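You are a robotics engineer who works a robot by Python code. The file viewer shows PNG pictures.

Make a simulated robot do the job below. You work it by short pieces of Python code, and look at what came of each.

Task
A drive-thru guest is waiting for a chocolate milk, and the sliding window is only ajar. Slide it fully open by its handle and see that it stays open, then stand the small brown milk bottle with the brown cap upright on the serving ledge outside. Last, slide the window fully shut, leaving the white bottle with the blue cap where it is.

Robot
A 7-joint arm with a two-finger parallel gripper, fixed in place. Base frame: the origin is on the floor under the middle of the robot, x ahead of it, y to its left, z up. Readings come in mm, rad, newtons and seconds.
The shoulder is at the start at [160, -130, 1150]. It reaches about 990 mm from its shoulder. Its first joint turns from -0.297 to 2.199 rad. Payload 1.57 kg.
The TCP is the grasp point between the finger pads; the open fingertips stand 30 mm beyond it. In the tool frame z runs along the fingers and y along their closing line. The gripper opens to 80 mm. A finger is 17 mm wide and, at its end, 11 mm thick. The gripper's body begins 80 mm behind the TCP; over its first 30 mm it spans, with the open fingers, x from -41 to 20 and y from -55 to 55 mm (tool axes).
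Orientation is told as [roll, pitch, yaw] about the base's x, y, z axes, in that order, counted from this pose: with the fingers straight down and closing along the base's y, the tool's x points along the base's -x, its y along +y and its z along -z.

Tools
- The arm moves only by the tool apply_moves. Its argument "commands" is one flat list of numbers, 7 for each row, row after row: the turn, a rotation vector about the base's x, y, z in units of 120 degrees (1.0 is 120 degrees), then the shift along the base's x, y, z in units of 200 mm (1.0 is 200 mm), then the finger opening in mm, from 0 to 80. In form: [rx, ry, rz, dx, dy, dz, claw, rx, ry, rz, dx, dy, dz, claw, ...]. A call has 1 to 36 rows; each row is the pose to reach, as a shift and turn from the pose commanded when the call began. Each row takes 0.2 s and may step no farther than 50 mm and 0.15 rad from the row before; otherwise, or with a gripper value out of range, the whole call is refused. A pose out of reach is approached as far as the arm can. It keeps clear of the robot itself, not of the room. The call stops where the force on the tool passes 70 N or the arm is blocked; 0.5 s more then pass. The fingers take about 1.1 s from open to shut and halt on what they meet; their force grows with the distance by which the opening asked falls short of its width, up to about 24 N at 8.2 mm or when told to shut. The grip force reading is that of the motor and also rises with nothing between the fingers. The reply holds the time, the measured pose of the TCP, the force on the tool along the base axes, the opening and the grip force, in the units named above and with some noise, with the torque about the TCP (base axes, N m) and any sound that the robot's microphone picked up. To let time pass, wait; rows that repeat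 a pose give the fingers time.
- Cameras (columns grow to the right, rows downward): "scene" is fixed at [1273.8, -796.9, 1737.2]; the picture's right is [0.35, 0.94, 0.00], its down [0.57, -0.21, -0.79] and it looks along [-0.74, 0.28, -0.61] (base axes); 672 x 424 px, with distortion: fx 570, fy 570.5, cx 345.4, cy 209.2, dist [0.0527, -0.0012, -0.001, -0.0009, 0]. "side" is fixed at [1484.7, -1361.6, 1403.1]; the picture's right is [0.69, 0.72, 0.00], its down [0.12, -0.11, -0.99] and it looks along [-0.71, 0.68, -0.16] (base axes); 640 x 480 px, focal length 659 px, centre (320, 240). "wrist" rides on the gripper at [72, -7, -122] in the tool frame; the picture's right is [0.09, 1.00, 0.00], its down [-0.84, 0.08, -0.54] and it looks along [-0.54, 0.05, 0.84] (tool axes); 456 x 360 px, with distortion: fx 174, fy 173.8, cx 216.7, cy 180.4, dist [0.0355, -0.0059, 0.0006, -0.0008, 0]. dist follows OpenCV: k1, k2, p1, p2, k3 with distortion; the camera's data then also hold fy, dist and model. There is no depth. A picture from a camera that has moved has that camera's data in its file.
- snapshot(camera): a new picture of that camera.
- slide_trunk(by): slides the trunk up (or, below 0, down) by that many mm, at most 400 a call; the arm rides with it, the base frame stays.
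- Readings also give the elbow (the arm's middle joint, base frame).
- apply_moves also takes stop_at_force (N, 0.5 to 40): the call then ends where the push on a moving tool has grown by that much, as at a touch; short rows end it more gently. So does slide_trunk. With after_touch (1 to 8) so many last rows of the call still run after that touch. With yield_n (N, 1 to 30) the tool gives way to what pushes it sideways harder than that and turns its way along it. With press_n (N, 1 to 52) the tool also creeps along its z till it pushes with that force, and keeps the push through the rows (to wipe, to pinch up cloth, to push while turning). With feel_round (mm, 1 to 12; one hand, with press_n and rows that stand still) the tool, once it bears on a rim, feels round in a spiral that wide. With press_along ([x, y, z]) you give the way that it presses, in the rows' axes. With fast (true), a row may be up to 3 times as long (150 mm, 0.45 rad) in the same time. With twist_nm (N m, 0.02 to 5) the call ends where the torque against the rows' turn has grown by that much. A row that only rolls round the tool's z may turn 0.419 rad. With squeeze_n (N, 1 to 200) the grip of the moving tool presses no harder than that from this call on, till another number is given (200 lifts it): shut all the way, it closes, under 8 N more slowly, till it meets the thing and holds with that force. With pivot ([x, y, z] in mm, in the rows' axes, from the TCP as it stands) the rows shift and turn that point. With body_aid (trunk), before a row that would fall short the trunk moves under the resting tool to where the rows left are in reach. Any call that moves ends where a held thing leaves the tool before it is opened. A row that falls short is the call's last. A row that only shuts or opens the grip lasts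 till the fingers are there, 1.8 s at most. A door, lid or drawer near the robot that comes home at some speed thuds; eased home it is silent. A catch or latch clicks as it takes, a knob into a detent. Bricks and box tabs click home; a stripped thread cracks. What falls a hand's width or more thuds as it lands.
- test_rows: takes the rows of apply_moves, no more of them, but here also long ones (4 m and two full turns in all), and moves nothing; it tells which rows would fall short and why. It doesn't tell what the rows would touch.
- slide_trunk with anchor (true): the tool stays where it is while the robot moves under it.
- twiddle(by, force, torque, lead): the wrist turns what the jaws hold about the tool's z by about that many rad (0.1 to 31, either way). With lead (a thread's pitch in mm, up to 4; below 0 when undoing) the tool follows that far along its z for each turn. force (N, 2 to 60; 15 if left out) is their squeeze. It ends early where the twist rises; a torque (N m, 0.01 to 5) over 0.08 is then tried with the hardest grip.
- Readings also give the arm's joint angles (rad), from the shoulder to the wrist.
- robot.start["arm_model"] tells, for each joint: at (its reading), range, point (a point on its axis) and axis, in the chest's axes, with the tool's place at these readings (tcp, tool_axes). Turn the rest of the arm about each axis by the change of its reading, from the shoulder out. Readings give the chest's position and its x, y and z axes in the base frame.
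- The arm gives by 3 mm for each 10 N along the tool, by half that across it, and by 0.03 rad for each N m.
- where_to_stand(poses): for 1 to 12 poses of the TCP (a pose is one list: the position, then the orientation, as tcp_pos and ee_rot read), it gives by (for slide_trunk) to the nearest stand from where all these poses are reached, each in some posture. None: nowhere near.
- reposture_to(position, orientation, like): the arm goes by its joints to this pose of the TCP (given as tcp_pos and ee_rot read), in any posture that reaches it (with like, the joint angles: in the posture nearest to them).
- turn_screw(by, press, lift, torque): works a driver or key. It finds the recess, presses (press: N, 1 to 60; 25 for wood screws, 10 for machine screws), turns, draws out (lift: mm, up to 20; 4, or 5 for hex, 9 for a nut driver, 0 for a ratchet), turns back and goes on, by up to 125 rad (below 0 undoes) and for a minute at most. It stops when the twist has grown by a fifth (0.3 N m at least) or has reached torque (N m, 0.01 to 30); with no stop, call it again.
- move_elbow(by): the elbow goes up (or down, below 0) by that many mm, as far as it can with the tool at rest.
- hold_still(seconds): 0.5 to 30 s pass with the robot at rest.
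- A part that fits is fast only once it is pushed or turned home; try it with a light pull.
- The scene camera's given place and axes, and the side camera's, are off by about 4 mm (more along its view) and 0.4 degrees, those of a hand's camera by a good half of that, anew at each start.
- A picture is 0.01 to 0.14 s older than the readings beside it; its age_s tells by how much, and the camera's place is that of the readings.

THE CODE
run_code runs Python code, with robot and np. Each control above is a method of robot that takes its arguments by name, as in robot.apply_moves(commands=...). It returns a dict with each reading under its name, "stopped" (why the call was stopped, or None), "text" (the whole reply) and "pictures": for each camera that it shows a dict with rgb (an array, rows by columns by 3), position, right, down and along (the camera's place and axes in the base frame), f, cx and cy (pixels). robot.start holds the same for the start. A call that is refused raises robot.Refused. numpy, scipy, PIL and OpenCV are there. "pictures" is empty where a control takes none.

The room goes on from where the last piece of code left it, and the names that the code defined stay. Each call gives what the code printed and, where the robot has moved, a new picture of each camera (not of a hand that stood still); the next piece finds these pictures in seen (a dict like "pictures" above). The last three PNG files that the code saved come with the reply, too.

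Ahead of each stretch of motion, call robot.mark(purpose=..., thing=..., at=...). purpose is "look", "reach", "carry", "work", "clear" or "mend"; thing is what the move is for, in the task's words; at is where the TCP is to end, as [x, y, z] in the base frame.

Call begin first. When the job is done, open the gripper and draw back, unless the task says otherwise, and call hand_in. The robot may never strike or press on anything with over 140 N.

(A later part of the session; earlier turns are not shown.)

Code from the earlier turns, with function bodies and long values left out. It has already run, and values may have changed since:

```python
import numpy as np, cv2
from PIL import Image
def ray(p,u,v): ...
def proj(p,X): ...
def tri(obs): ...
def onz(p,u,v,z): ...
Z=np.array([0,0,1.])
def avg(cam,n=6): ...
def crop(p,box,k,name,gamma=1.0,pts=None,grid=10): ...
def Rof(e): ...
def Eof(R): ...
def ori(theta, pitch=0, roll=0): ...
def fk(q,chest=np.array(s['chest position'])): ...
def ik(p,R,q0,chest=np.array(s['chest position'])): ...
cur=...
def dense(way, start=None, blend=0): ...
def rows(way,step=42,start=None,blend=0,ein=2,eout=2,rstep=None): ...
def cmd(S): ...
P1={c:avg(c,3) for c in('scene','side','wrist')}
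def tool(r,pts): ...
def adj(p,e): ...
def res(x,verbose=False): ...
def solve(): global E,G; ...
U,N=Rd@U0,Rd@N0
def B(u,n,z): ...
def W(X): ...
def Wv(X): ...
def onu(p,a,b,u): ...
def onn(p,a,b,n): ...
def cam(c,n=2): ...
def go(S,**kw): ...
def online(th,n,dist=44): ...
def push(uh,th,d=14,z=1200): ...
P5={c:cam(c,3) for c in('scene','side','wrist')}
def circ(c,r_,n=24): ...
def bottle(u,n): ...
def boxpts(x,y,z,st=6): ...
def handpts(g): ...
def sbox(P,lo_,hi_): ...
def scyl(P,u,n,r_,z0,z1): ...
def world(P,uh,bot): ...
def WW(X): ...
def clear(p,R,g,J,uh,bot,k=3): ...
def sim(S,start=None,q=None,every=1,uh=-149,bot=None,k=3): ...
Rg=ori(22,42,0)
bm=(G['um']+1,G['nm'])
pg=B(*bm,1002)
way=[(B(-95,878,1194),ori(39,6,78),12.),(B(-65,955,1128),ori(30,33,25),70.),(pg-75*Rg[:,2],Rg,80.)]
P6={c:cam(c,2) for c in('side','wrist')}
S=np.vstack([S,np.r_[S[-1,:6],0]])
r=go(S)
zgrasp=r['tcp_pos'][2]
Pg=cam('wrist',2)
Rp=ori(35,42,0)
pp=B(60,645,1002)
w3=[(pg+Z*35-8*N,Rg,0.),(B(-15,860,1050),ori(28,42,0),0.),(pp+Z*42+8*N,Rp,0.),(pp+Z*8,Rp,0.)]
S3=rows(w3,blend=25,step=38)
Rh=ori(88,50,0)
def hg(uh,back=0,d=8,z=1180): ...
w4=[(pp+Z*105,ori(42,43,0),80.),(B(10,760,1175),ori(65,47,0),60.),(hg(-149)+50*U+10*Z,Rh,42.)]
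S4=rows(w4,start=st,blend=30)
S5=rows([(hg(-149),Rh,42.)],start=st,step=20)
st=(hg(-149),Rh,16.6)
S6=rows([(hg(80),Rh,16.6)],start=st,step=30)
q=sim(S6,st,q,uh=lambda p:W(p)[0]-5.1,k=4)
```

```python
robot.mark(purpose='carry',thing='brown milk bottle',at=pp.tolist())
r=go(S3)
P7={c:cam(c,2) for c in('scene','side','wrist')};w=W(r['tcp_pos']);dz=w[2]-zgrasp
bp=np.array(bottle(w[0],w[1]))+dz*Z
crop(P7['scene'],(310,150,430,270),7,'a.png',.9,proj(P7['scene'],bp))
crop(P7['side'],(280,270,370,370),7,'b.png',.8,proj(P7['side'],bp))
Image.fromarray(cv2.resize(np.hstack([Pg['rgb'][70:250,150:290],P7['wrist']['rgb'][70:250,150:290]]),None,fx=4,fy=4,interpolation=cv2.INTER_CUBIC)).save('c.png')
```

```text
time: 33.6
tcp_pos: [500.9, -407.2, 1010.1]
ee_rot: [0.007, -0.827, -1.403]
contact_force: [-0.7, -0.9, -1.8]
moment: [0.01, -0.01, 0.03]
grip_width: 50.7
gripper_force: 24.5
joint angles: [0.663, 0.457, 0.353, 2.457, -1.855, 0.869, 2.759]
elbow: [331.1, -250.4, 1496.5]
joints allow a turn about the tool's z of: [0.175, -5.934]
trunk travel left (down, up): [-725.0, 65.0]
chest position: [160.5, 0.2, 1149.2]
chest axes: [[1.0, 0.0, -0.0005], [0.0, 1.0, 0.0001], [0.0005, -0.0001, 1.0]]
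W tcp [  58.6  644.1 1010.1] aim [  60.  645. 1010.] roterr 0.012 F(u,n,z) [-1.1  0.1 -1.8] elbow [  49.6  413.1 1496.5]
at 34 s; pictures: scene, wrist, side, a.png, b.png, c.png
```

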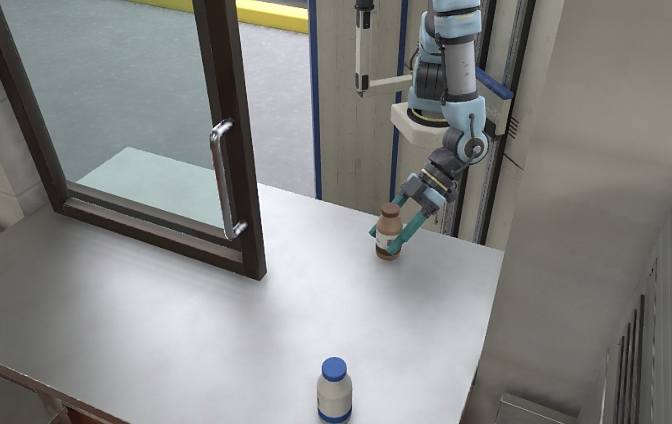

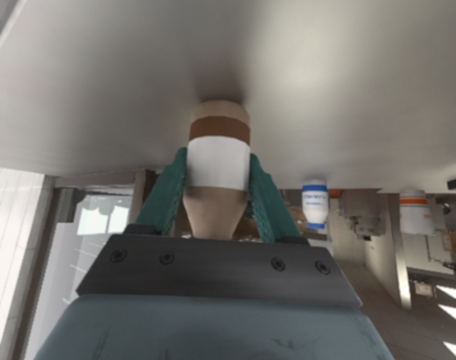

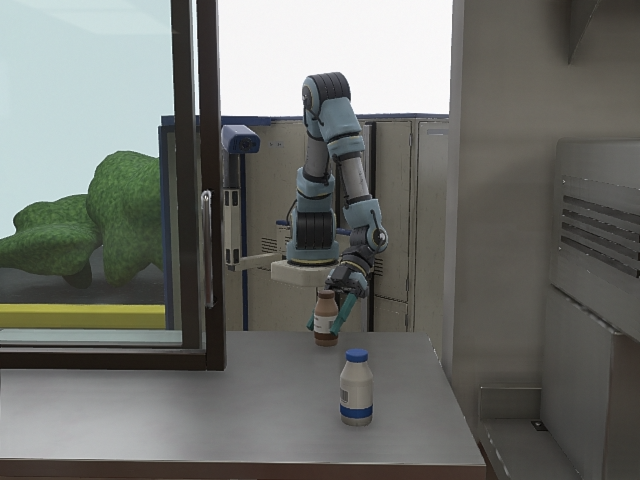

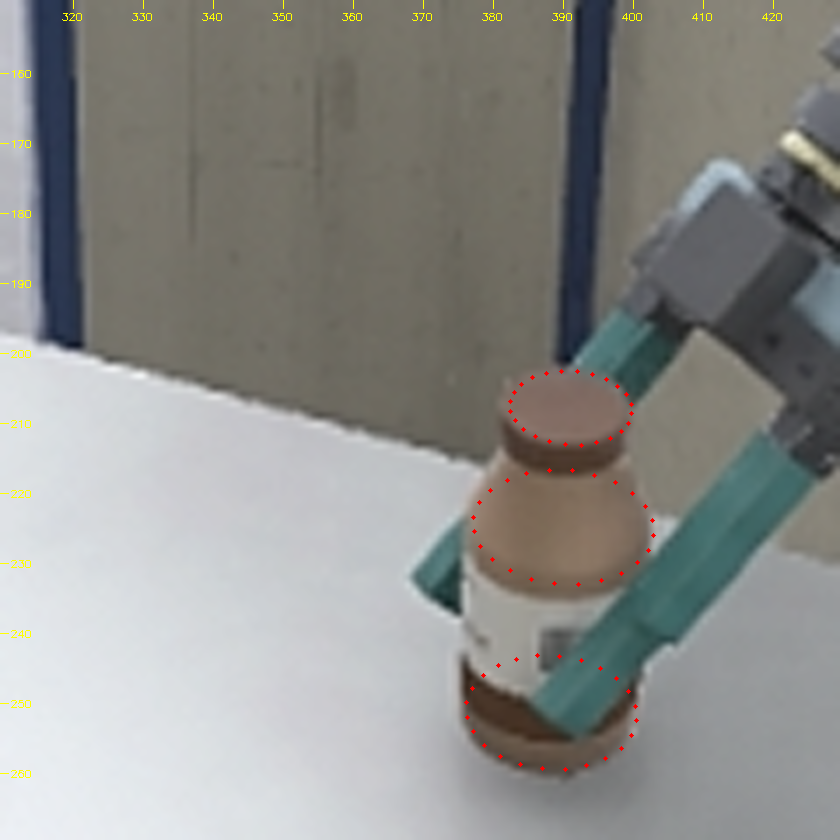

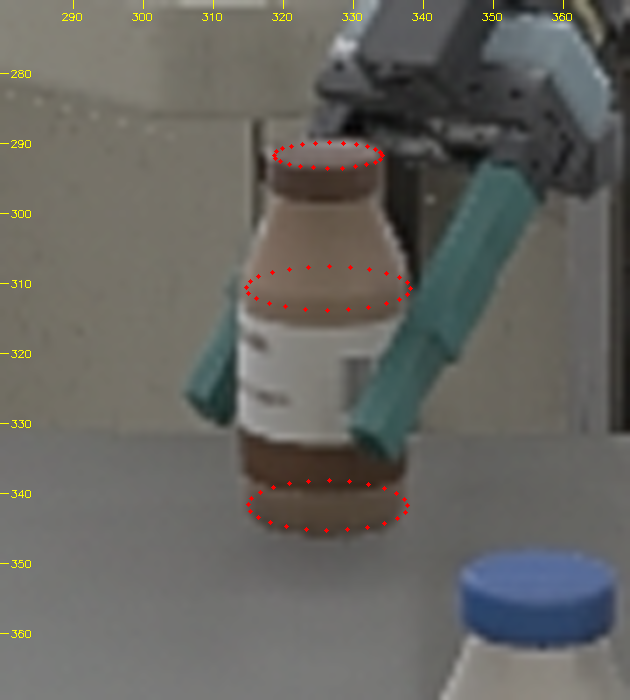

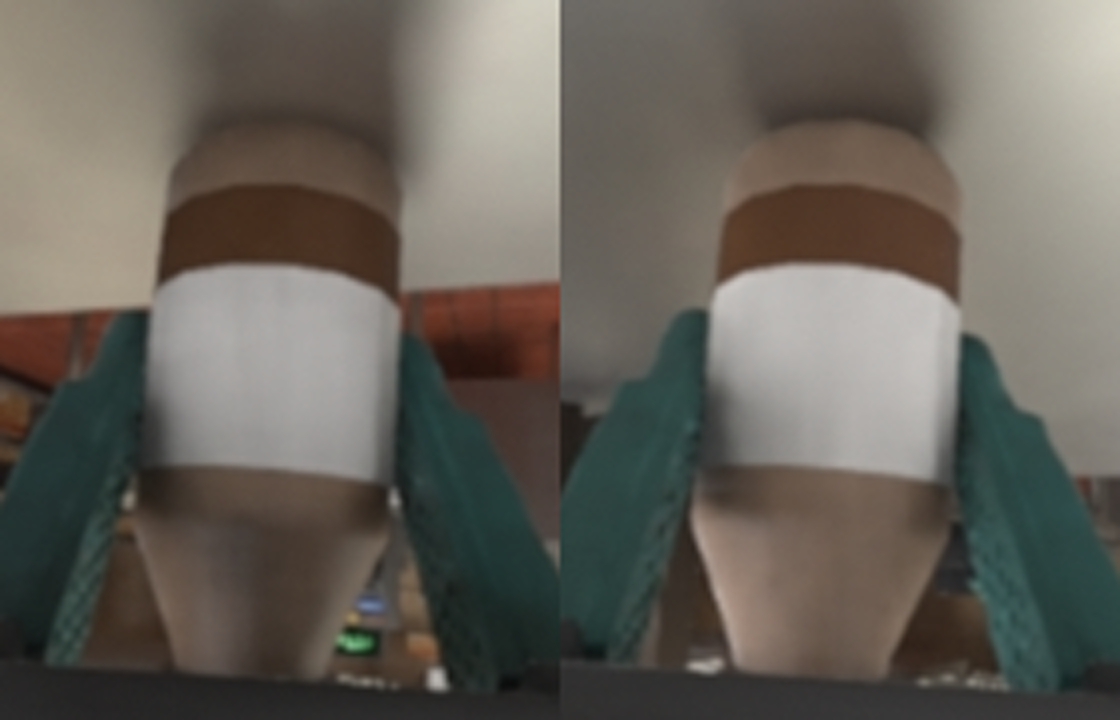

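```python
r=go(rows([(pp-3*Z,Rp,0.)],step=2.5,ein=0,eout=1),stop_at_force=4)
```

```text
time: 35.2
tcp_pos: [500.8, -406.8, 1003.0]
ee_rot: [0.005, -0.828, -1.399]
contact_force: [0.9, -0.1, -1.7]
moment: [0.0, 0.03, 0.01]
grip_width: 50.7
gripper_force: 23.8
joint angles: [0.661, 0.483, 0.349, 2.457, -1.88, 0.881, 2.787]
elbow: [343.0, -254.9, 1489.9]
joints allow a turn about the tool's z of: [0.175, -5.934]
trunk travel left (down, up): [-725.0, 65.0]
chest position: [160.5, 0.2, 1149.2]
chest axes: [[1.0, 0.0, -0.0005], [0.0, 1.0, 0.0001], [0.0005, -0.0001, 1.0]]
stopped in row 5: the force on the tool changed by as much as was asked; the commanded pose now lies on the row's line, as far along as the tool got
W tcp [  58.8  643.7 1003. ] aim [ 60. 645. 999.] roterr 0.0103 F(u,n,z) [ 0.6  0.7 -1.7] elbow [  54.8  424.7 1489.9]
at 35 s; pictures: scene, wrist, side
```

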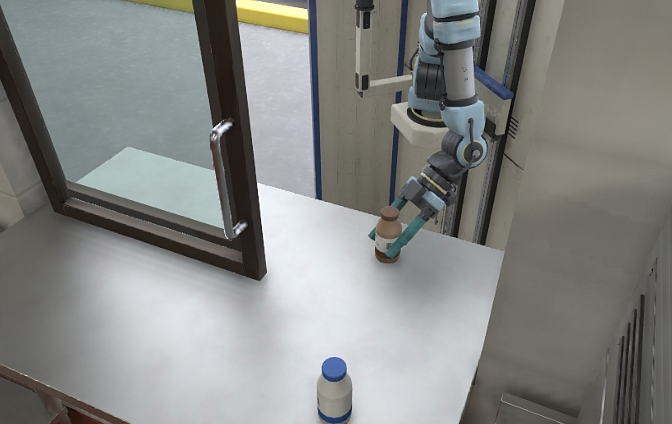

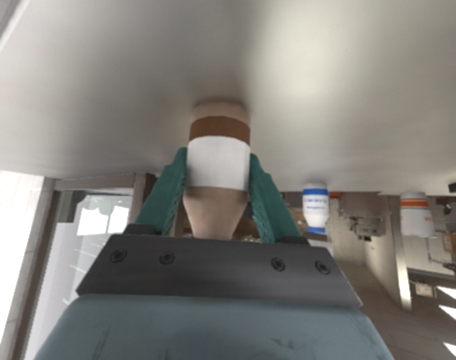

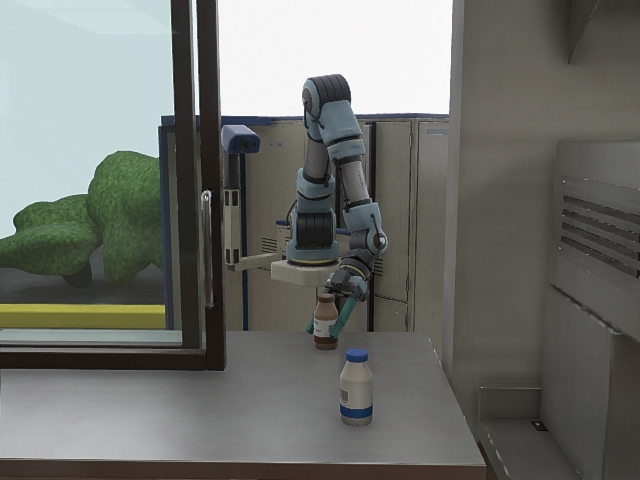

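```python
cur['p']=B(60,645,1003);cur['R']=Rp
Rh=ori(88,54,0)
def hg(uh,back=0,d=10,z=1180): return B(uh,G['nh'],z)-(d+back)*Rh[:,2]
st=(cur['p'],Rp,80.)
w4=[(pp+Z*105,ori(42,43,0),80.),(B(5,765,1175),ori(65,49,0),60.),(hg(-149)+52*U+8*Z,Rh,40.)]
S4=rows(w4,start=st,blend=30);q=sim(S4,st,bot=(59,645),every=2)
st=w4[-1];S5=rows([(hg(-149),Rh,40.)],start=st,step=20);q=sim(S5,st,q,every=2)
st=(hg(-149),Rh,16.6);S6=rows([(hg(75),Rh,16.6)],start=st,step=30);q=sim(S6,st,q,uh=lambda p:W(p)[0]-5.9,k=4,every=9)
Rs=ori(-2,40,0)
def tipat(u,n,z=1230): return B(u,n,z)-30*Rs[:,2]
st=(hg(75),Rh,40.)
w7=[(B(128,868,1180),ori(82,66,0),40.),(B(135,810,1195),ori(58,62,0),15.),(B(118,755,1215),ori(35,54,0),0.),(tipat(38,768),Rs,0.)]
S7=rows(w7,start=st,step=35,blend=20);q=sim(S7,st,q,uh=75,bot=(59,645))
st=w7[-1];S8=rows([(tipat(42,801),Rs,0.),(tipat(248,801),Rs,0.)],start=st,step=30);q=sim(S8,st,q,uh=lambda p:max(75,W(p)[0]+27.5),bot=(59,645),every=2,k=4)
```

```text
0 [  60.  645. 1016.] 80 [0.65, 0.45, 0.35, 2.45, -1.82, 0.88, 2.73] e 0 wr [ 158.  510. 1167.] [(14, 'fing', 'brown'), (35, 'body', 'brown'), (39, 'fing', 'ctr')]
2 [  60.  645. 1081.] 80 [0.68, 0.28, 0.39, 2.38, -1.51, 0.85, 2.45] e 0 wr [ 167.  519. 1233.] [(21, 'fing', 'brown'), (79, 'body', 'brown'), (104, 'fing', 'ctr')]
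4 [  39.  691. 1133.] 72 [0.75, 0.27, 0.38, 2.14, -1.2, 0.92, 2.14] e 0 wr [ 161.  591. 1293.] [(60, 'fing', 'brown'), (112, 'body', 'brown'), (117, 'cam', 'brown')]
6 [   9.  754. 1168.] 62 [0.81, 0.39, 0.36, 1.82, -1.01, 1.09, 1.96] e 0 wr [ 142.  686. 1337.] [(102, 'wrist', 'wall'), (112, 'fore', 'wall'), (119, 'fing', 'stile')]
8 [ -39.  813. 1185.] 51 [0.86, 0.54, 0.33, 1.49, -0.9, 1.25, 1.88] e 0 wr [  97.  777. 1360.] [(61, 'fing', 'stile'), (87, 'fing', 'bar'), (92, 'fing', 'glass')]
10 [ -82.  860. 1194.] 42 [0.89, 0.71, 0.3, 1.14, -0.84, 1.42, 1.81] e 0 wr [  51.  850. 1375.] [(23, 'fing', 'stile'), (37, 'fing', 'bar'), (54, 'fing', 'glass')]
11 [ -91.  869. 1196.] 40 [0.89, 0.76, 0.29, 1.06, -0.83, 1.47, 1.79] e 0 wr [  41.  864. 1378.] [(21, 'fing', 'stile'), (30, 'fing', 'bar'), (51, 'fing', 'glass')]
0 [ -97.  869. 1195.] 40 [0.9, 0.76, 0.29, 1.06, -0.83, 1.46, 1.79] e 0 wr [  35.  864. 1377.] [(17, 'fing', 'stile'), (25, 'fing', 'bar'), (46, 'fing', 'glass')]
2 [-126.  869. 1191.] 40 [0.94, 0.76, 0.28, 1.07, -0.83, 1.42, 1.76] e 0 wr [   6.  864. 1373.] [(9, 'fing', 'stile'), (11, 'fing', 'bar'), (26, 'fing', 'glass')]
4 [-143.  869. 1188.] 40 [0.96, 0.76, 0.28, 1.07, -0.84, 1.4, 1.74] e 0 wr [ -11.  864. 1370.] [(9, 'fing', 'stile'), (11, 'body', 'bar'), (11, 'fing', 'bar')]
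0 [-134.  869. 1188.] 17 [0.95, 0.76, 0.28, 1.07, -0.84, 1.41, 1.75] e 0 wr [  -2.  864. 1370.] [(0, 'fing', 'bar'), (11, 'body', 'bar'), (17, 'body', 'stile'), (20, 'fing', 'stile')]
9 [  81.  869. 1188.] 17 [0.62, 0.86, 0.31, 0.88, -0.82, 1.67, 1.96] e 0 wr [ 213.  864. 1370.] [(0, 'fing', 'bar'), (11, 'body', 'bar'), (17, 'body', 'stile'), (20, 'fing', 'stile')]
0 [  88.  869. 1187.] 40 [0.62, 0.86, 0.33, 0.88, -0.8, 1.65, 1.95] e 0 wr [ 214.  863. 1373.] [(9, 'fing', 'stile'), (11, 'fing', 'bar'), (16, 'body', 'bar')]
1 [ 103.  869. 1184.] 40 [0.63, 0.85, 0.36, 0.89, -0.77, 1.63, 1.93] e 0 wr [ 216.  860. 1378.] [(9, 'fing', 'stile'), (11, 'fing', 'bar'), (20, 'wrist', 'wall')]
2 [ 124.  867. 1181.] 39 [0.65, 0.84, 0.41, 0.91, -0.72, 1.59, 1.91] e 0 wr [ 219.  853. 1385.] [(16, 'cam', 'wall'), (17, 'fing', 'stile'), (17, 'wrist', 'wall')]
3 [ 130.  853. 1184.] 33 [0.67, 0.76, 0.43, 1.05, -0.73, 1.5, 1.87] e 0 wr [ 222.  829. 1388.] [(13, 'cam', 'wall'), (13, 'fing', 'stile'), (14, 'wrist', 'wall')]
4 [ 132.  838. 1188.] 27 [0.69, 0.69, 0.46, 1.18, -0.75, 1.43, 1.82] e 0 wr [ 224.  803. 1390.] [(11, 'fing', 'stile'), (12, 'wrist', 'wall'), (13, 'cam', 'wall')]
5 [ 133.  823. 1192.] 21 [0.72, 0.62, 0.48, 1.3, -0.77, 1.35, 1.78] e 0 wr [ 225.  776. 1392.] [(11, 'wrist', 'wall'), (12, 'fing', 'stile'), (15, 'cam', 'wall')]
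6 [ 134.  808. 1196.] 15 [0.74, 0.56, 0.5, 1.41, -0.79, 1.28, 1.73] e 0 wr [ 224.  750. 1394.] [(12, 'wrist', 'wall'), (13, 'fing', 'stile'), (20, 'cam', 'wall')]
7 [ 130.  794. 1201.] 11 [0.77, 0.49, 0.52, 1.52, -0.82, 1.2, 1.68] e 0 wr [ 218.  722. 1395.] [(10, 'fing', 'stile'), (19, 'wrist', 'wall'), (29, 'fore', 'wall')]
8 [ 126.  780. 1206.] 7 [0.8, 0.42, 0.53, 1.63, -0.85, 1.11, 1.64] e 0 wr [ 210.  694. 1396.] [(14, 'fing', 'stile'), (36, 'wrist', 'wall'), (43, 'fing', 'glass')]
9 [ 121.  765. 1211.] 3 [0.83, 0.35, 0.55, 1.73, -0.88, 1.02, 1.59] e 0 wr [ 201.  666. 1397.] [(20, 'fing', 'stile'), (47, 'fing', 'glass'), (56, 'body', 'stile')]
10 [ 114.  755. 1217.] 0 [0.86, 0.28, 0.55, 1.82, -0.9, 0.92, 1.53] e 0 wr [ 187.  643. 1397.] [(24, 'fing', 'stile'), (48, 'fing', 'glass'), (63, 'body', 'stile')]
11 [ 102.  753. 1222.] 0 [0.92, 0.22, 0.55, 1.89, -0.92, 0.79, 1.45] e 0 wr [ 165.  627. 1397.] [(20, 'fing', 'stile'), (42, 'fing', 'glass'), (63, 'body', 'stile')]
12 [  89.  751. 1227.] 0 [0.97, 0.16, 0.54, 1.95, -0.92, 0.66, 1.36] e 0 wr [ 140.  613. 1397.] [(19, 'fing', 'stile'), (37, 'fing', 'glass'), (65, 'body', 'stile')]
13 [  76.  750. 1233.] 0 [1.03, 0.11, 0.53, 2.01, -0.91, 0.52, 1.24] e 0 wr [ 114.  600. 1397.] [(20, 'fing', 'stile'), (33, 'fing', 'glass'), (69, 'body', 'stile')]
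14 [  63.  748. 1238.] 0 [1.09, 0.07, 0.52, 2.06, -0.86, 0.38, 1.09] e 0 wr [  88.  589. 1396.] [(22, 'fing', 'stile'), (32, 'fing', 'glass'), (76, 'body', 'stile')]
15 [  50.  747. 1244.] 0 [1.16, 0.04, 0.51, 2.1, -0.7, 0.24, 0.82] e 0 wr [  60.  580. 1395.] [(24, 'fing', 'stile'), (33, 'fing', 'glass'), (77, 'fing', 'bar')]
16 [  41.  746. 1247.] 0 [1.24, 0.02, 0.53, 2.12, -0.41, 0.16, 0.45] e 0 wr [  41.  575. 1394.] [(26, 'fing', 'stile'), (35, 'fing', 'glass'), (76, 'fing', 'bar')]
17 [  37.  745. 1249.] 0 [1.29, 0.01, 0.56, 2.12, -0.14, 0.13, 0.14] e 0 wr [  31.  573. 1394.] [(28, 'fing', 'stile'), (35, 'fing', 'glass'), (75, 'fing', 'bar')]
0 [  38.  755. 1249.] 0 [1.25, 0.04, 0.53, 2.1, -0.24, 0.14, 0.24] e 0 wr [  32.  583. 1394.] [(18, 'fing', 'stile'), (25, 'fing', 'glass'), (69, 'fing', 'bar'), (80, 'body', 'stile')]
2 [  68.  778. 1249.] 0 [0.99, 0.1, 0.35, 2.03, -0.6, 0.18, 0.63] e 0 wr [  62.  606. 1394.] [(0, 'fing', 'stile'), (2, 'fing', 'glass'), (52, 'fing', 'bar'), (56, 'body', 'stile')]
4 [ 128.  778. 1249.] 0 [0.77, 0.12, 0.27, 1.99, -0.91, 0.27, 1.03] e 0 wr [ 122.  606. 1394.] [(0, 'fing', 'stile'), (2, 'fing', 'glass'), (52, 'fing', 'bar'), (56, 'body', 'stile')]
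6 [ 187.  778. 1249.] 0 [0.64, 0.17, 0.28, 1.94, -1.05, 0.38, 1.24] e 0 wr [ 181.  606. 1394.] [(0, 'fing', 'stile'), (2, 'fing', 'glass'), (51, 'body', 'wall'), (52, 'fing', 'bar')]
8 [ 237.  778. 1249.] 0 [0.55, 0.22, 0.3, 1.87, -1.1, 0.48, 1.33] e 0 wr [ 231.  606. 1394.] [(0, 'fing', 'stile'), (2, 'fing', 'glass'), (7, 'body', 'wall'), (38, 'fing', 'wall')]
9 [ 247.  778. 1249.] 0 [0.53, 0.23, 0.31, 1.85, -1.1, 0.5, 1.35] e 0 wr [ 241.  606. 1394.] [(0, 'fing', 'stile'), (2, 'fing', 'glass'), (7, 'body', 'wall'), (28, 'fing', 'wall')]
at 35 s; pictures: none, as the robot has not moved
```

```python
robot.mark(purpose='clear',thing='brown milk bottle',at=cur['p'].tolist())
r=go(np.array([[0,0,0,0,0,0,80.]]))
robot.mark(purpose='reach',thing='window handle',at=hg(-149).tolist())
r=go(rows(w4,blend=30))
P8={c:cam(c,3) for c in('scene','side','wrist')};r8=r
us=-131.4
crop(P8['wrist'],(60,20,400,260),4,'a.png',.8,proj(P8['wrist'],[B(u,n,z) for z in range(1110,1300,20) for u,n in [(us,G['nSi']),(us,G['nSo']),(-149,G['nh']-8.3),(-149,G['nh']+8.3)]]))
```

```text
time: 35.9
tcp_pos: [500.8, -406.8, 1002.8]
ee_rot: [0.005, -0.828, -1.399]
contact_force: [1.2, 0.0, -0.5]
mean force: [0.33, 0.0, -0.33]
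moment: [0.01, -0.03, -0.02]
grip_width: 79.8
gripper_force: 0.0
joint angles: [0.661, 0.483, 0.349, 2.457, -1.88, 0.883, 2.789]
elbow: [343.0, -254.9, 1489.9]
joints allow a turn about the tool's z of: [0.175, -5.934]
trunk travel left (down, up): [-725.0, 65.0]
chest position: [160.5, 0.2, 1149.2]
chest axes: [[1.0, 0.0, -0.0004], [0.0, 1.0, 0.0001], [0.0004, -0.0001, 1.0]]
W tcp [  58.8  643.7 1002.8] aim [  60.  645. 1003.] roterr 0.0103 F(u,n,z) [ 0.8  0.8 -0.5] elbow [  54.8  424.7 1489.9]
time: 39.8
tcp_pos: [552.6, -672.4, 1196.0]
ee_rot: [0.005, -0.614, -2.331]
contact_force: [0.4, 0.3, 0.1]
moment: [0.01, 0.01, 0.01]
grip_width: 39.2
gripper_force: 0.1
joint angles: [0.878, 0.747, 0.257, 1.061, -0.796, 1.454, 1.787]
elbow: [360.5, -356.7, 1416.7]
joints allow a turn about the tool's z of: [1.396, -4.887]
trunk travel left (down, up): [-725.0, 65.0]
chest position: [160.6, -0.2, 1148.6]
chest axes: [[1.0, 0.0, -0.0005], [0.0, 1.0, 0.0005], [0.0005, -0.0005, 1.0]]
W tcp [ -92.6  868.  1196. ] aim [ -91.1  869.1 1196.1] roterr 0.0168 F(u,n,z) [0.5 0.1 0.1] elbow [  -4.9  509.  1416.7]
at 40 s; pictures: scene, wrist, side, a.png
```

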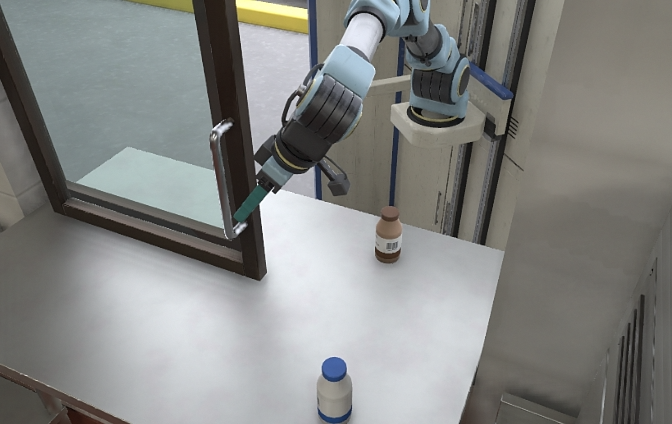

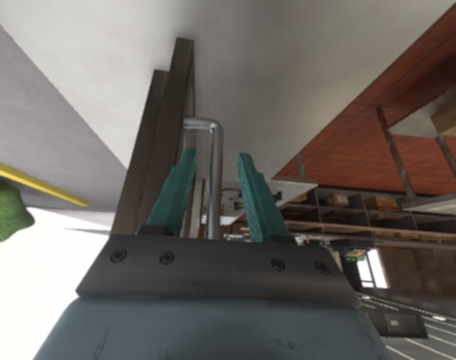

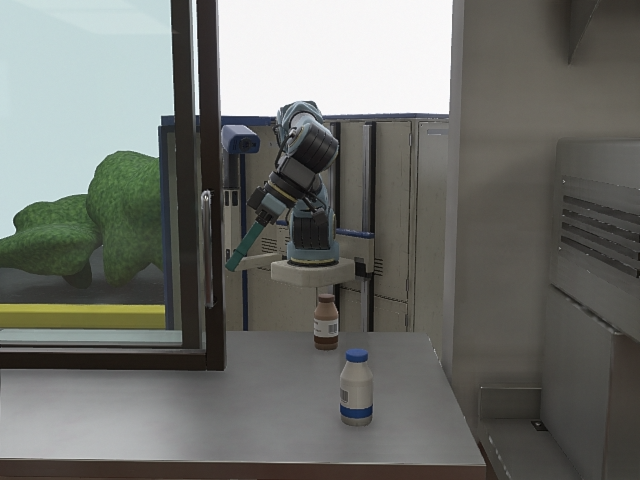

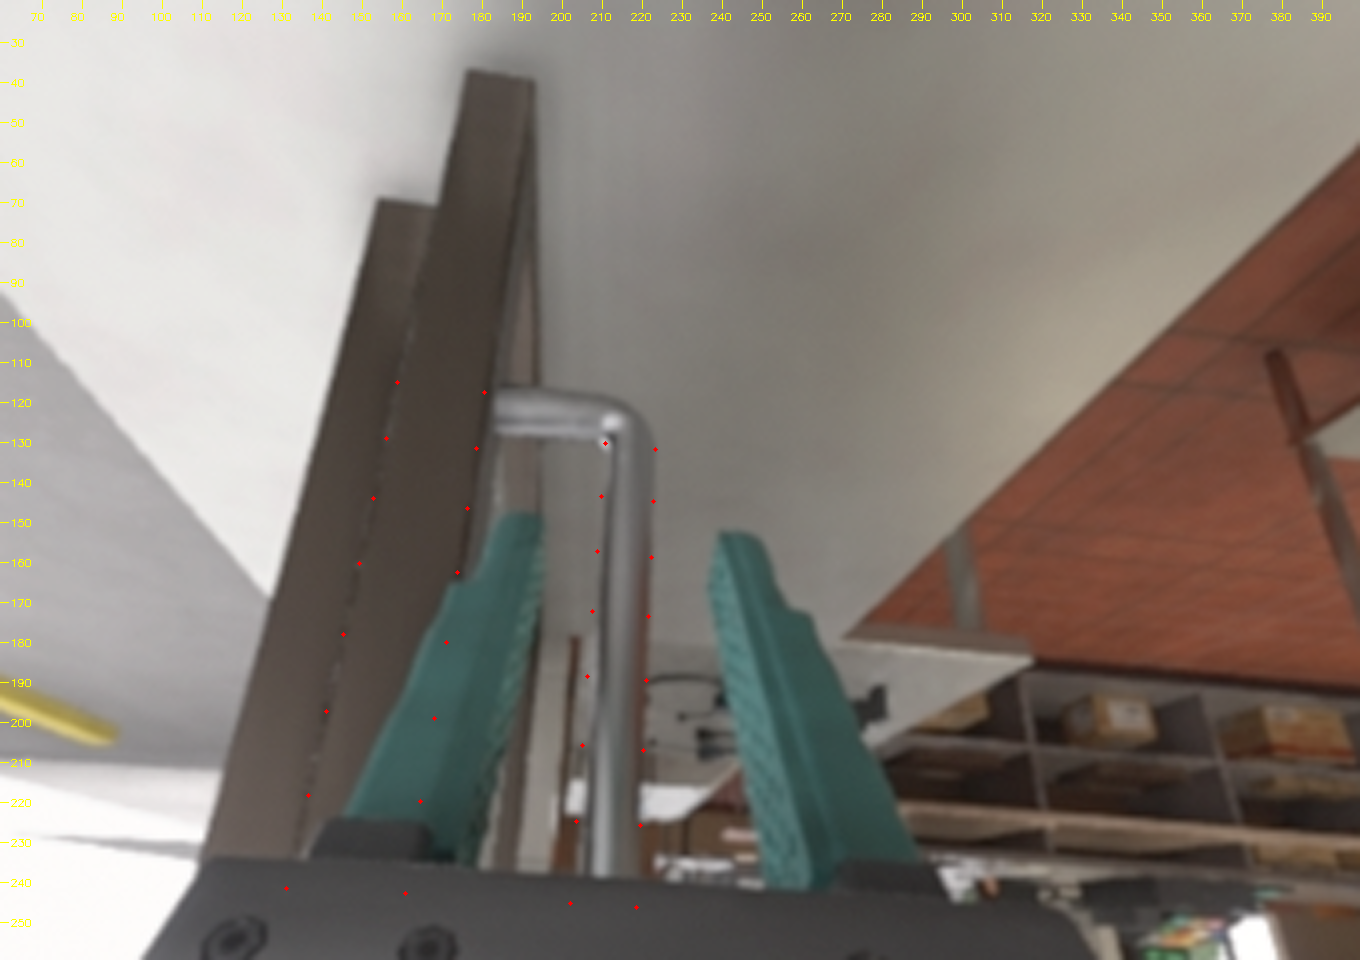

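```python
G['nh']=870.8
S=rows([(hg(-147),Rh,36.)],step=18,ein=1)
S=np.vstack([S,np.r_[S[-1,:6],0]])
r=go(S)
```

```text
time: 41.8
tcp_pos: [518.0, -709.1, 1187.4]
ee_rot: [0.005, -0.614, -2.331]
contact_force: [0.2, -2.1, -0.6]
moment: [-0.04, -0.03, 0.0]
grip_width: 15.9
gripper_force: 23.7
joint angles: [0.944, 0.754, 0.236, 1.066, -0.794, 1.391, 1.731]
elbow: [343.6, -369.7, 1417.7]
joints allow a turn about the tool's z of: [1.396, -4.887]
trunk travel left (down, up): [-725.0, 65.0]
chest position: [160.5, -0.3, 1148.7]
chest axes: [[1.0, -0.0001, -0.0005], [0.0001, 1.0, 0.0005], [0.0005, -0.0005, 1.0]]
W tcp [-143.   869.5 1187.4] aim [-141.1  870.6 1188.1] roterr 0.0168 F(u,n,z) [-1.3  1.6 -0.6] elbow [ -26.   506.3 1417.7]
at 42 s; pictures: scene, wrist, side
```

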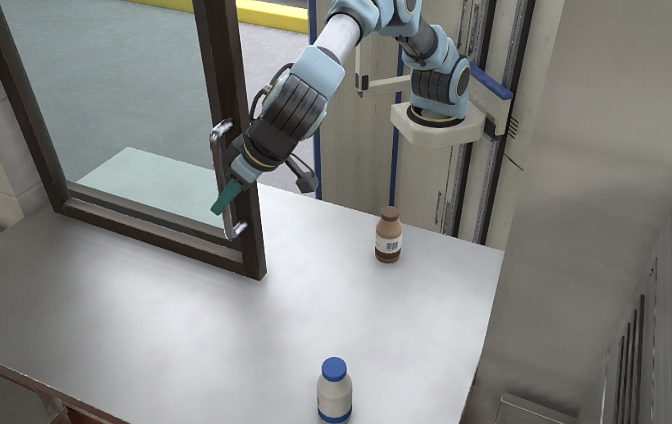

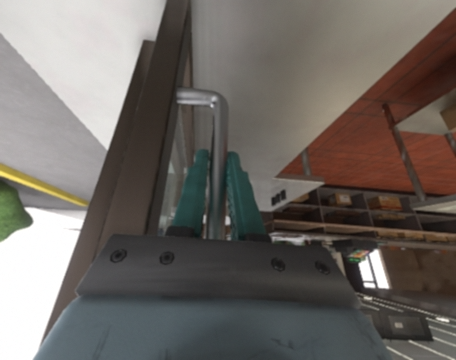

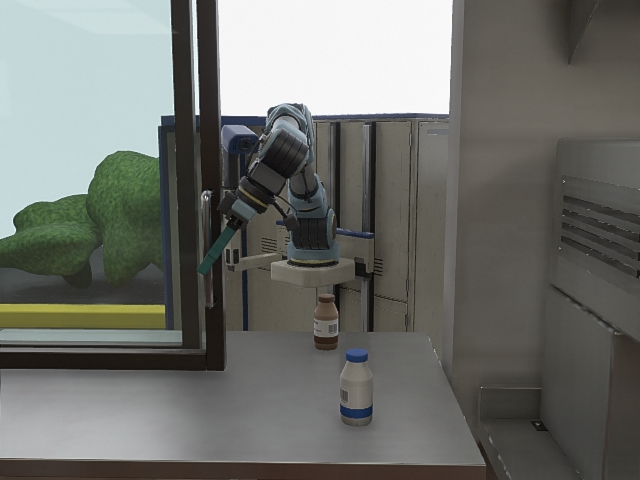

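```python
p=adj(seen['side'],E['side']);print('wrist edge',W(onn(p,310,155,864)),'cam edge',W(onn(p,299,223,864)))
tgt=cur['p']+221*U+0.5*N
robot.mark(purpose='work',thing='window handle',at=tgt.tolist())
r=go(rows([(tgt,Rh,0.)],step=19,ein=3,eout=3))
P9={c:cam(c,3) for c in('scene','side','wrist')};r9=r
```

```text
wrist edge [  32.9  864.  1368.2] cam edge [  13.2  864.  1249.5]
time: 45.2
tcp_pos: [672.9, -553.1, 1186.9]
ee_rot: [0.007, -0.62, -2.338]
contact_force: [-3.3, -5.5, -0.1]
moment: [-0.14, 0.07, -0.16]
grip_width: 15.9
gripper_force: 24.1
joint angles: [0.604, 0.855, 0.248, 0.883, -0.771, 1.646, 1.948]
elbow: [437.9, -309.6, 1386.0]
joints allow a turn about the tool's z of: [1.047, -5.061]
trunk travel left (down, up): [-725.0, 65.0]
chest position: [160.6, -0.3, 1149.0]
chest axes: [[1.0, 0.0, -0.0005], [0.0, 1.0, 0.0005], [0.0005, -0.0005, 1.0]]
W tcp [  76.8  868.9 1186.9] aim [  79.9  871.1 1188.1] roterr 0.0169 F(u,n,z) [-6.2  1.5 -0.1] elbow [  83.2  530.5 1386. ]
at 45 s; pictures: scene, wrist, side
```

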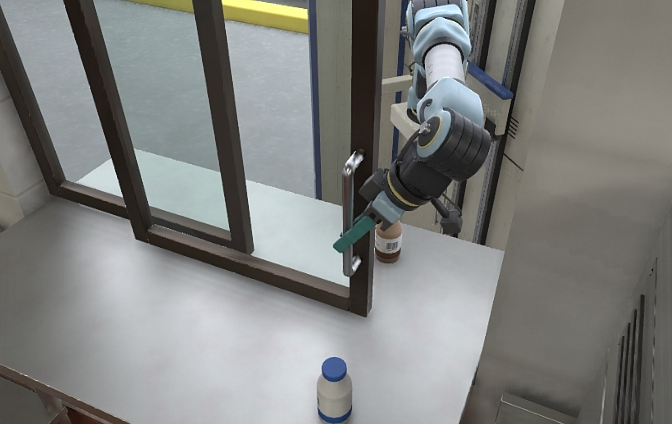

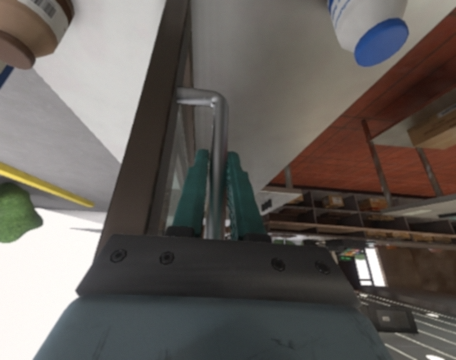

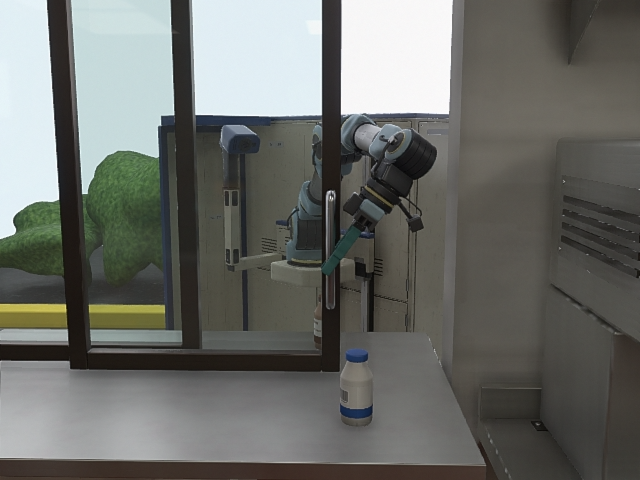

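```python
print(W(onz(P9['scene'],366.7,317.5,G['zS'])),W(onn(P9['side'],340,330,G['nSi'])))
w1=adj(P1['wrist'],E['wrist'])
crop(w1,(340,20,440,140),8,'a.png',.7,proj(w1,[B(u,n,996) for u in range(100,184,20) for n in (799,812,825)]))
crop(P9['scene'],(130,205,200,255),14,'b.png',.6,proj(P9['scene'],[B(u,n,996) for u in range(-390,-300,20) for n in (799,812,825)]))
def handpts(g):
    h=g/2;f=np.vstack([boxpts((-8.5,8.5),(h,h+11),(-5,30),4),boxpts((-8.5,8.5),(h,h+16),(-80,-5))])
    fl=np.array([[41*np.cos(a),41*np.sin(a),z] for a in np.linspace(0,6.28,30) for z in range(-190,-119,10)])
    return {'fing':np.vstack([f,f*[1,-1,1]]),'body':np.vstack([boxpts((-20,20),(-55,55),(-122,-80)),boxpts((-41,-20),(-18,18),(-122,-80)),fl]),'cam':boxpts((20,95),(-24,12),(-152,-112))}
Rs=ori(-2,12,0)
def tipat(u,n,z=1215): return B(u,n,z)-30*Rs[:,2]
st=(cur['p'],Rh,36.)
w7=[(B(124,870,1180),ori(82,65,0),36.),(B(132,810,1192),ori(60,60,0),15.),(B(116,755,1208),ori(38,44,0),0.),(tipat(28,772),Rs,0.)]
S7=rows(w7,start=st,step=42,blend=20);q=sim(S7,st,uh=71,bot=(59,645));print(robot.test_rows(commands=cmd(S7))['text'])
st=w7[-1];S8=rows([(tipat(38,805),Rs,0.),(tipat(248,805),Rs,0.)],start=st,step=30);q=sim(S8,st,q,uh=lambda p:max(71,W(p)[0]+27.5),bot=(59,645),every=2,k=4)
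```

```text
[ 86.6 825.4 962.8] [  86.4  824.1 1042.8]
0 [  89.  871. 1186.] 36 [0.6, 0.86, 0.27, 0.87, -0.76, 1.64, 1.93] e 0 wr [ 214.  864. 1373.] [(7, 'fing', 'bar'), (13, 'fing', 'stile'), (20, 'body', 'bar')]
1 [ 106.  870. 1183.] 36 [0.61, 0.85, 0.3, 0.88, -0.72, 1.61, 1.91] e 0 wr [ 216.  860. 1379.] [(10, 'fing', 'bar'), (16, 'fing', 'stile'), (20, 'wrist', 'wall')]
2 [ 125.  861. 1182.] 33 [0.63, 0.79, 0.35, 0.98, -0.69, 1.53, 1.87] e 0 wr [ 221.  842. 1384.] [(15, 'cam', 'wall'), (15, 'wrist', 'wall'), (18, 'fing', 'stile')]
3 [ 128.  841. 1186.] 26 [0.65, 0.7, 0.37, 1.16, -0.72, 1.43, 1.83] e 0 wr [ 226.  808. 1385.] [(10, 'wrist', 'wall'), (11, 'fing', 'stile'), (13, 'cam', 'wall')]
4 [ 130.  821. 1190.] 19 [0.66, 0.61, 0.4, 1.31, -0.76, 1.34, 1.79] e 0 wr [ 229.  773. 1386.] [(7, 'wrist', 'wall'), (13, 'fing', 'stile'), (14, 'cam', 'wall')]
5 [ 130.  803. 1194.] 13 [0.67, 0.53, 0.41, 1.46, -0.81, 1.24, 1.76] e 0 wr [ 230.  738. 1385.] [(6, 'wrist', 'wall'), (13, 'fing', 'stile'), (16, 'fore', 'wall')]
6 [ 126.  788. 1198.] 9 [0.67, 0.45, 0.41, 1.6, -0.89, 1.15, 1.77] e 0 wr [ 228.  703. 1380.] [(11, 'fing', 'stile'), (15, 'wrist', 'wall'), (25, 'fore', 'wall')]
7 [ 121.  773. 1203.] 5 [0.67, 0.38, 0.41, 1.73, -0.99, 1.06, 1.78] e 0 wr [ 224.  668. 1373.] [(16, 'fing', 'stile'), (39, 'wrist', 'wall'), (44, 'fing', 'glass')]
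8 [ 117.  759. 1207.] 1 [0.67, 0.3, 0.4, 1.85, -1.09, 0.97, 1.81] e 0 wr [ 217.  634. 1366.] [(22, 'fing', 'stile'), (48, 'fing', 'glass'), (70, 'wrist', 'wall')]
9 [ 105.  754. 1210.] 0 [0.69, 0.24, 0.39, 1.97, -1.24, 0.85, 1.88] e 0 wr [ 197.  608. 1355.] [(19, 'fing', 'stile'), (43, 'fing', 'glass'), (82, 'body', 'stile')]
10 [  92.  752. 1212.] 0 [0.71, 0.19, 0.36, 2.08, -1.44, 0.73, 1.99] e 0 wr [ 172.  587. 1342.] [(16, 'fing', 'stile'), (37, 'fing', 'glass'), (80, 'fing', 'bar')]
11 [  79.  750. 1213.] 0 [0.75, 0.15, 0.34, 2.18, -1.71, 0.64, 2.17] e 0 wr [ 145.  568. 1329.] [(17, 'fing', 'stile'), (32, 'fing', 'glass'), (79, 'fing', 'bar')]
12 [  66.  748. 1215.] 0 [0.81, 0.12, 0.33, 2.27, -2.06, 0.59, 2.42] e 0 wr [ 116.  552. 1314.] [(18, 'fing', 'stile'), (30, 'fing', 'glass'), (80, 'fing', 'bar')]
13 [  53.  746. 1217.] 0 [0.89, 0.1, 0.34, 2.34, -2.45, 0.6, 2.7] e 0 wr [  85.  539. 1299.] [(20, 'fing', 'stile'), (30, 'fing', 'glass'), (83, 'fing', 'bar')]
14 [  40.  744. 1219.] 0 [0.98, 0.11, 0.33, 2.4, -2.82, 0.67, 2.93] e 0 wr [  53.  529. 1283.] [(24, 'fing', 'stile'), (32, 'fing', 'glass'), (86, 'fing', 'bar')]
15 [  31.  743. 1221.] 0 [1.81, 0.26, 1.19, 2.43, -2.86, 0.78, 2.75] e 0 wr [  31.  525. 1273.] [(28, 'fing', 'stile'), (34, 'fing', 'glass'), (86, 'fing', 'bar')]
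16 [  27.  743. 1221.] 0 [1.96, 0.4, 1.36, 2.44, -2.86, 0.83, 2.59] e 0 wr [  19.  523. 1268.] [(30, 'fing', 'stile'), (34, 'fing', 'glass'), (86, 'fing', 'bar')]
every row is in reach
0 [  30.  751. 1221.] 0 [1.91, 0.41, 1.33, 2.42, -2.85, 0.83, 2.57] e 0 wr [  22.  531. 1268.] [(22, 'fing', 'stile'), (26, 'fing', 'glass'), (81, 'fing', 'bar'), (89, 'cam', 'brown')]
2 [  57.  776. 1221.] 0 [1.75, 0.45, 1.25, 2.34, -2.76, 0.86, 2.49] e 0 wr [  49.  556. 1268.] [(0, 'fing', 'stile'), (1, 'fing', 'glass'), (56, 'fing', 'bar'), (88, 'cam', 'brown')]
4 [ 111.  776. 1221.] 0 [1.56, 0.46, 1.22, 2.32, -2.61, 0.94, 2.43] e 0 wr [ 103.  556. 1268.] [(0, 'fing', 'stile'), (1, 'fing', 'glass'), (56, 'fing', 'bar'), (88, 'cam', 'brown')]
6 [ 165.  776. 1221.] 0 [1.37, 0.5, 1.18, 2.27, -2.49, 1.03, 2.36] e 0 wr [ 158.  556. 1268.] [(0, 'fing', 'stile'), (1, 'fing', 'glass'), (56, 'fing', 'bar'), (81, 'body', 'wall')]
8 [ 220.  776. 1221.] 0 [1.2, 0.55, 1.15, 2.2, -2.39, 1.12, 2.29] e 0 wr [ 212.  556. 1268.] [(0, 'fing', 'stile'), (1, 'fing', 'glass'), (40, 'body', 'wall'), (55, 'fing', 'wall')]
10 [ 247.  776. 1221.] 0 [1.11, 0.58, 1.14, 2.15, -2.35, 1.17, 2.26] e 0 wr [ 239.  556. 1268.] [(0, 'fing', 'stile'), (1, 'fing', 'glass'), (28, 'fing', 'wall'), (35, 'body', 'wall')]
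at 45 s; pictures: scene, wrist, side, a.png, b.png
```

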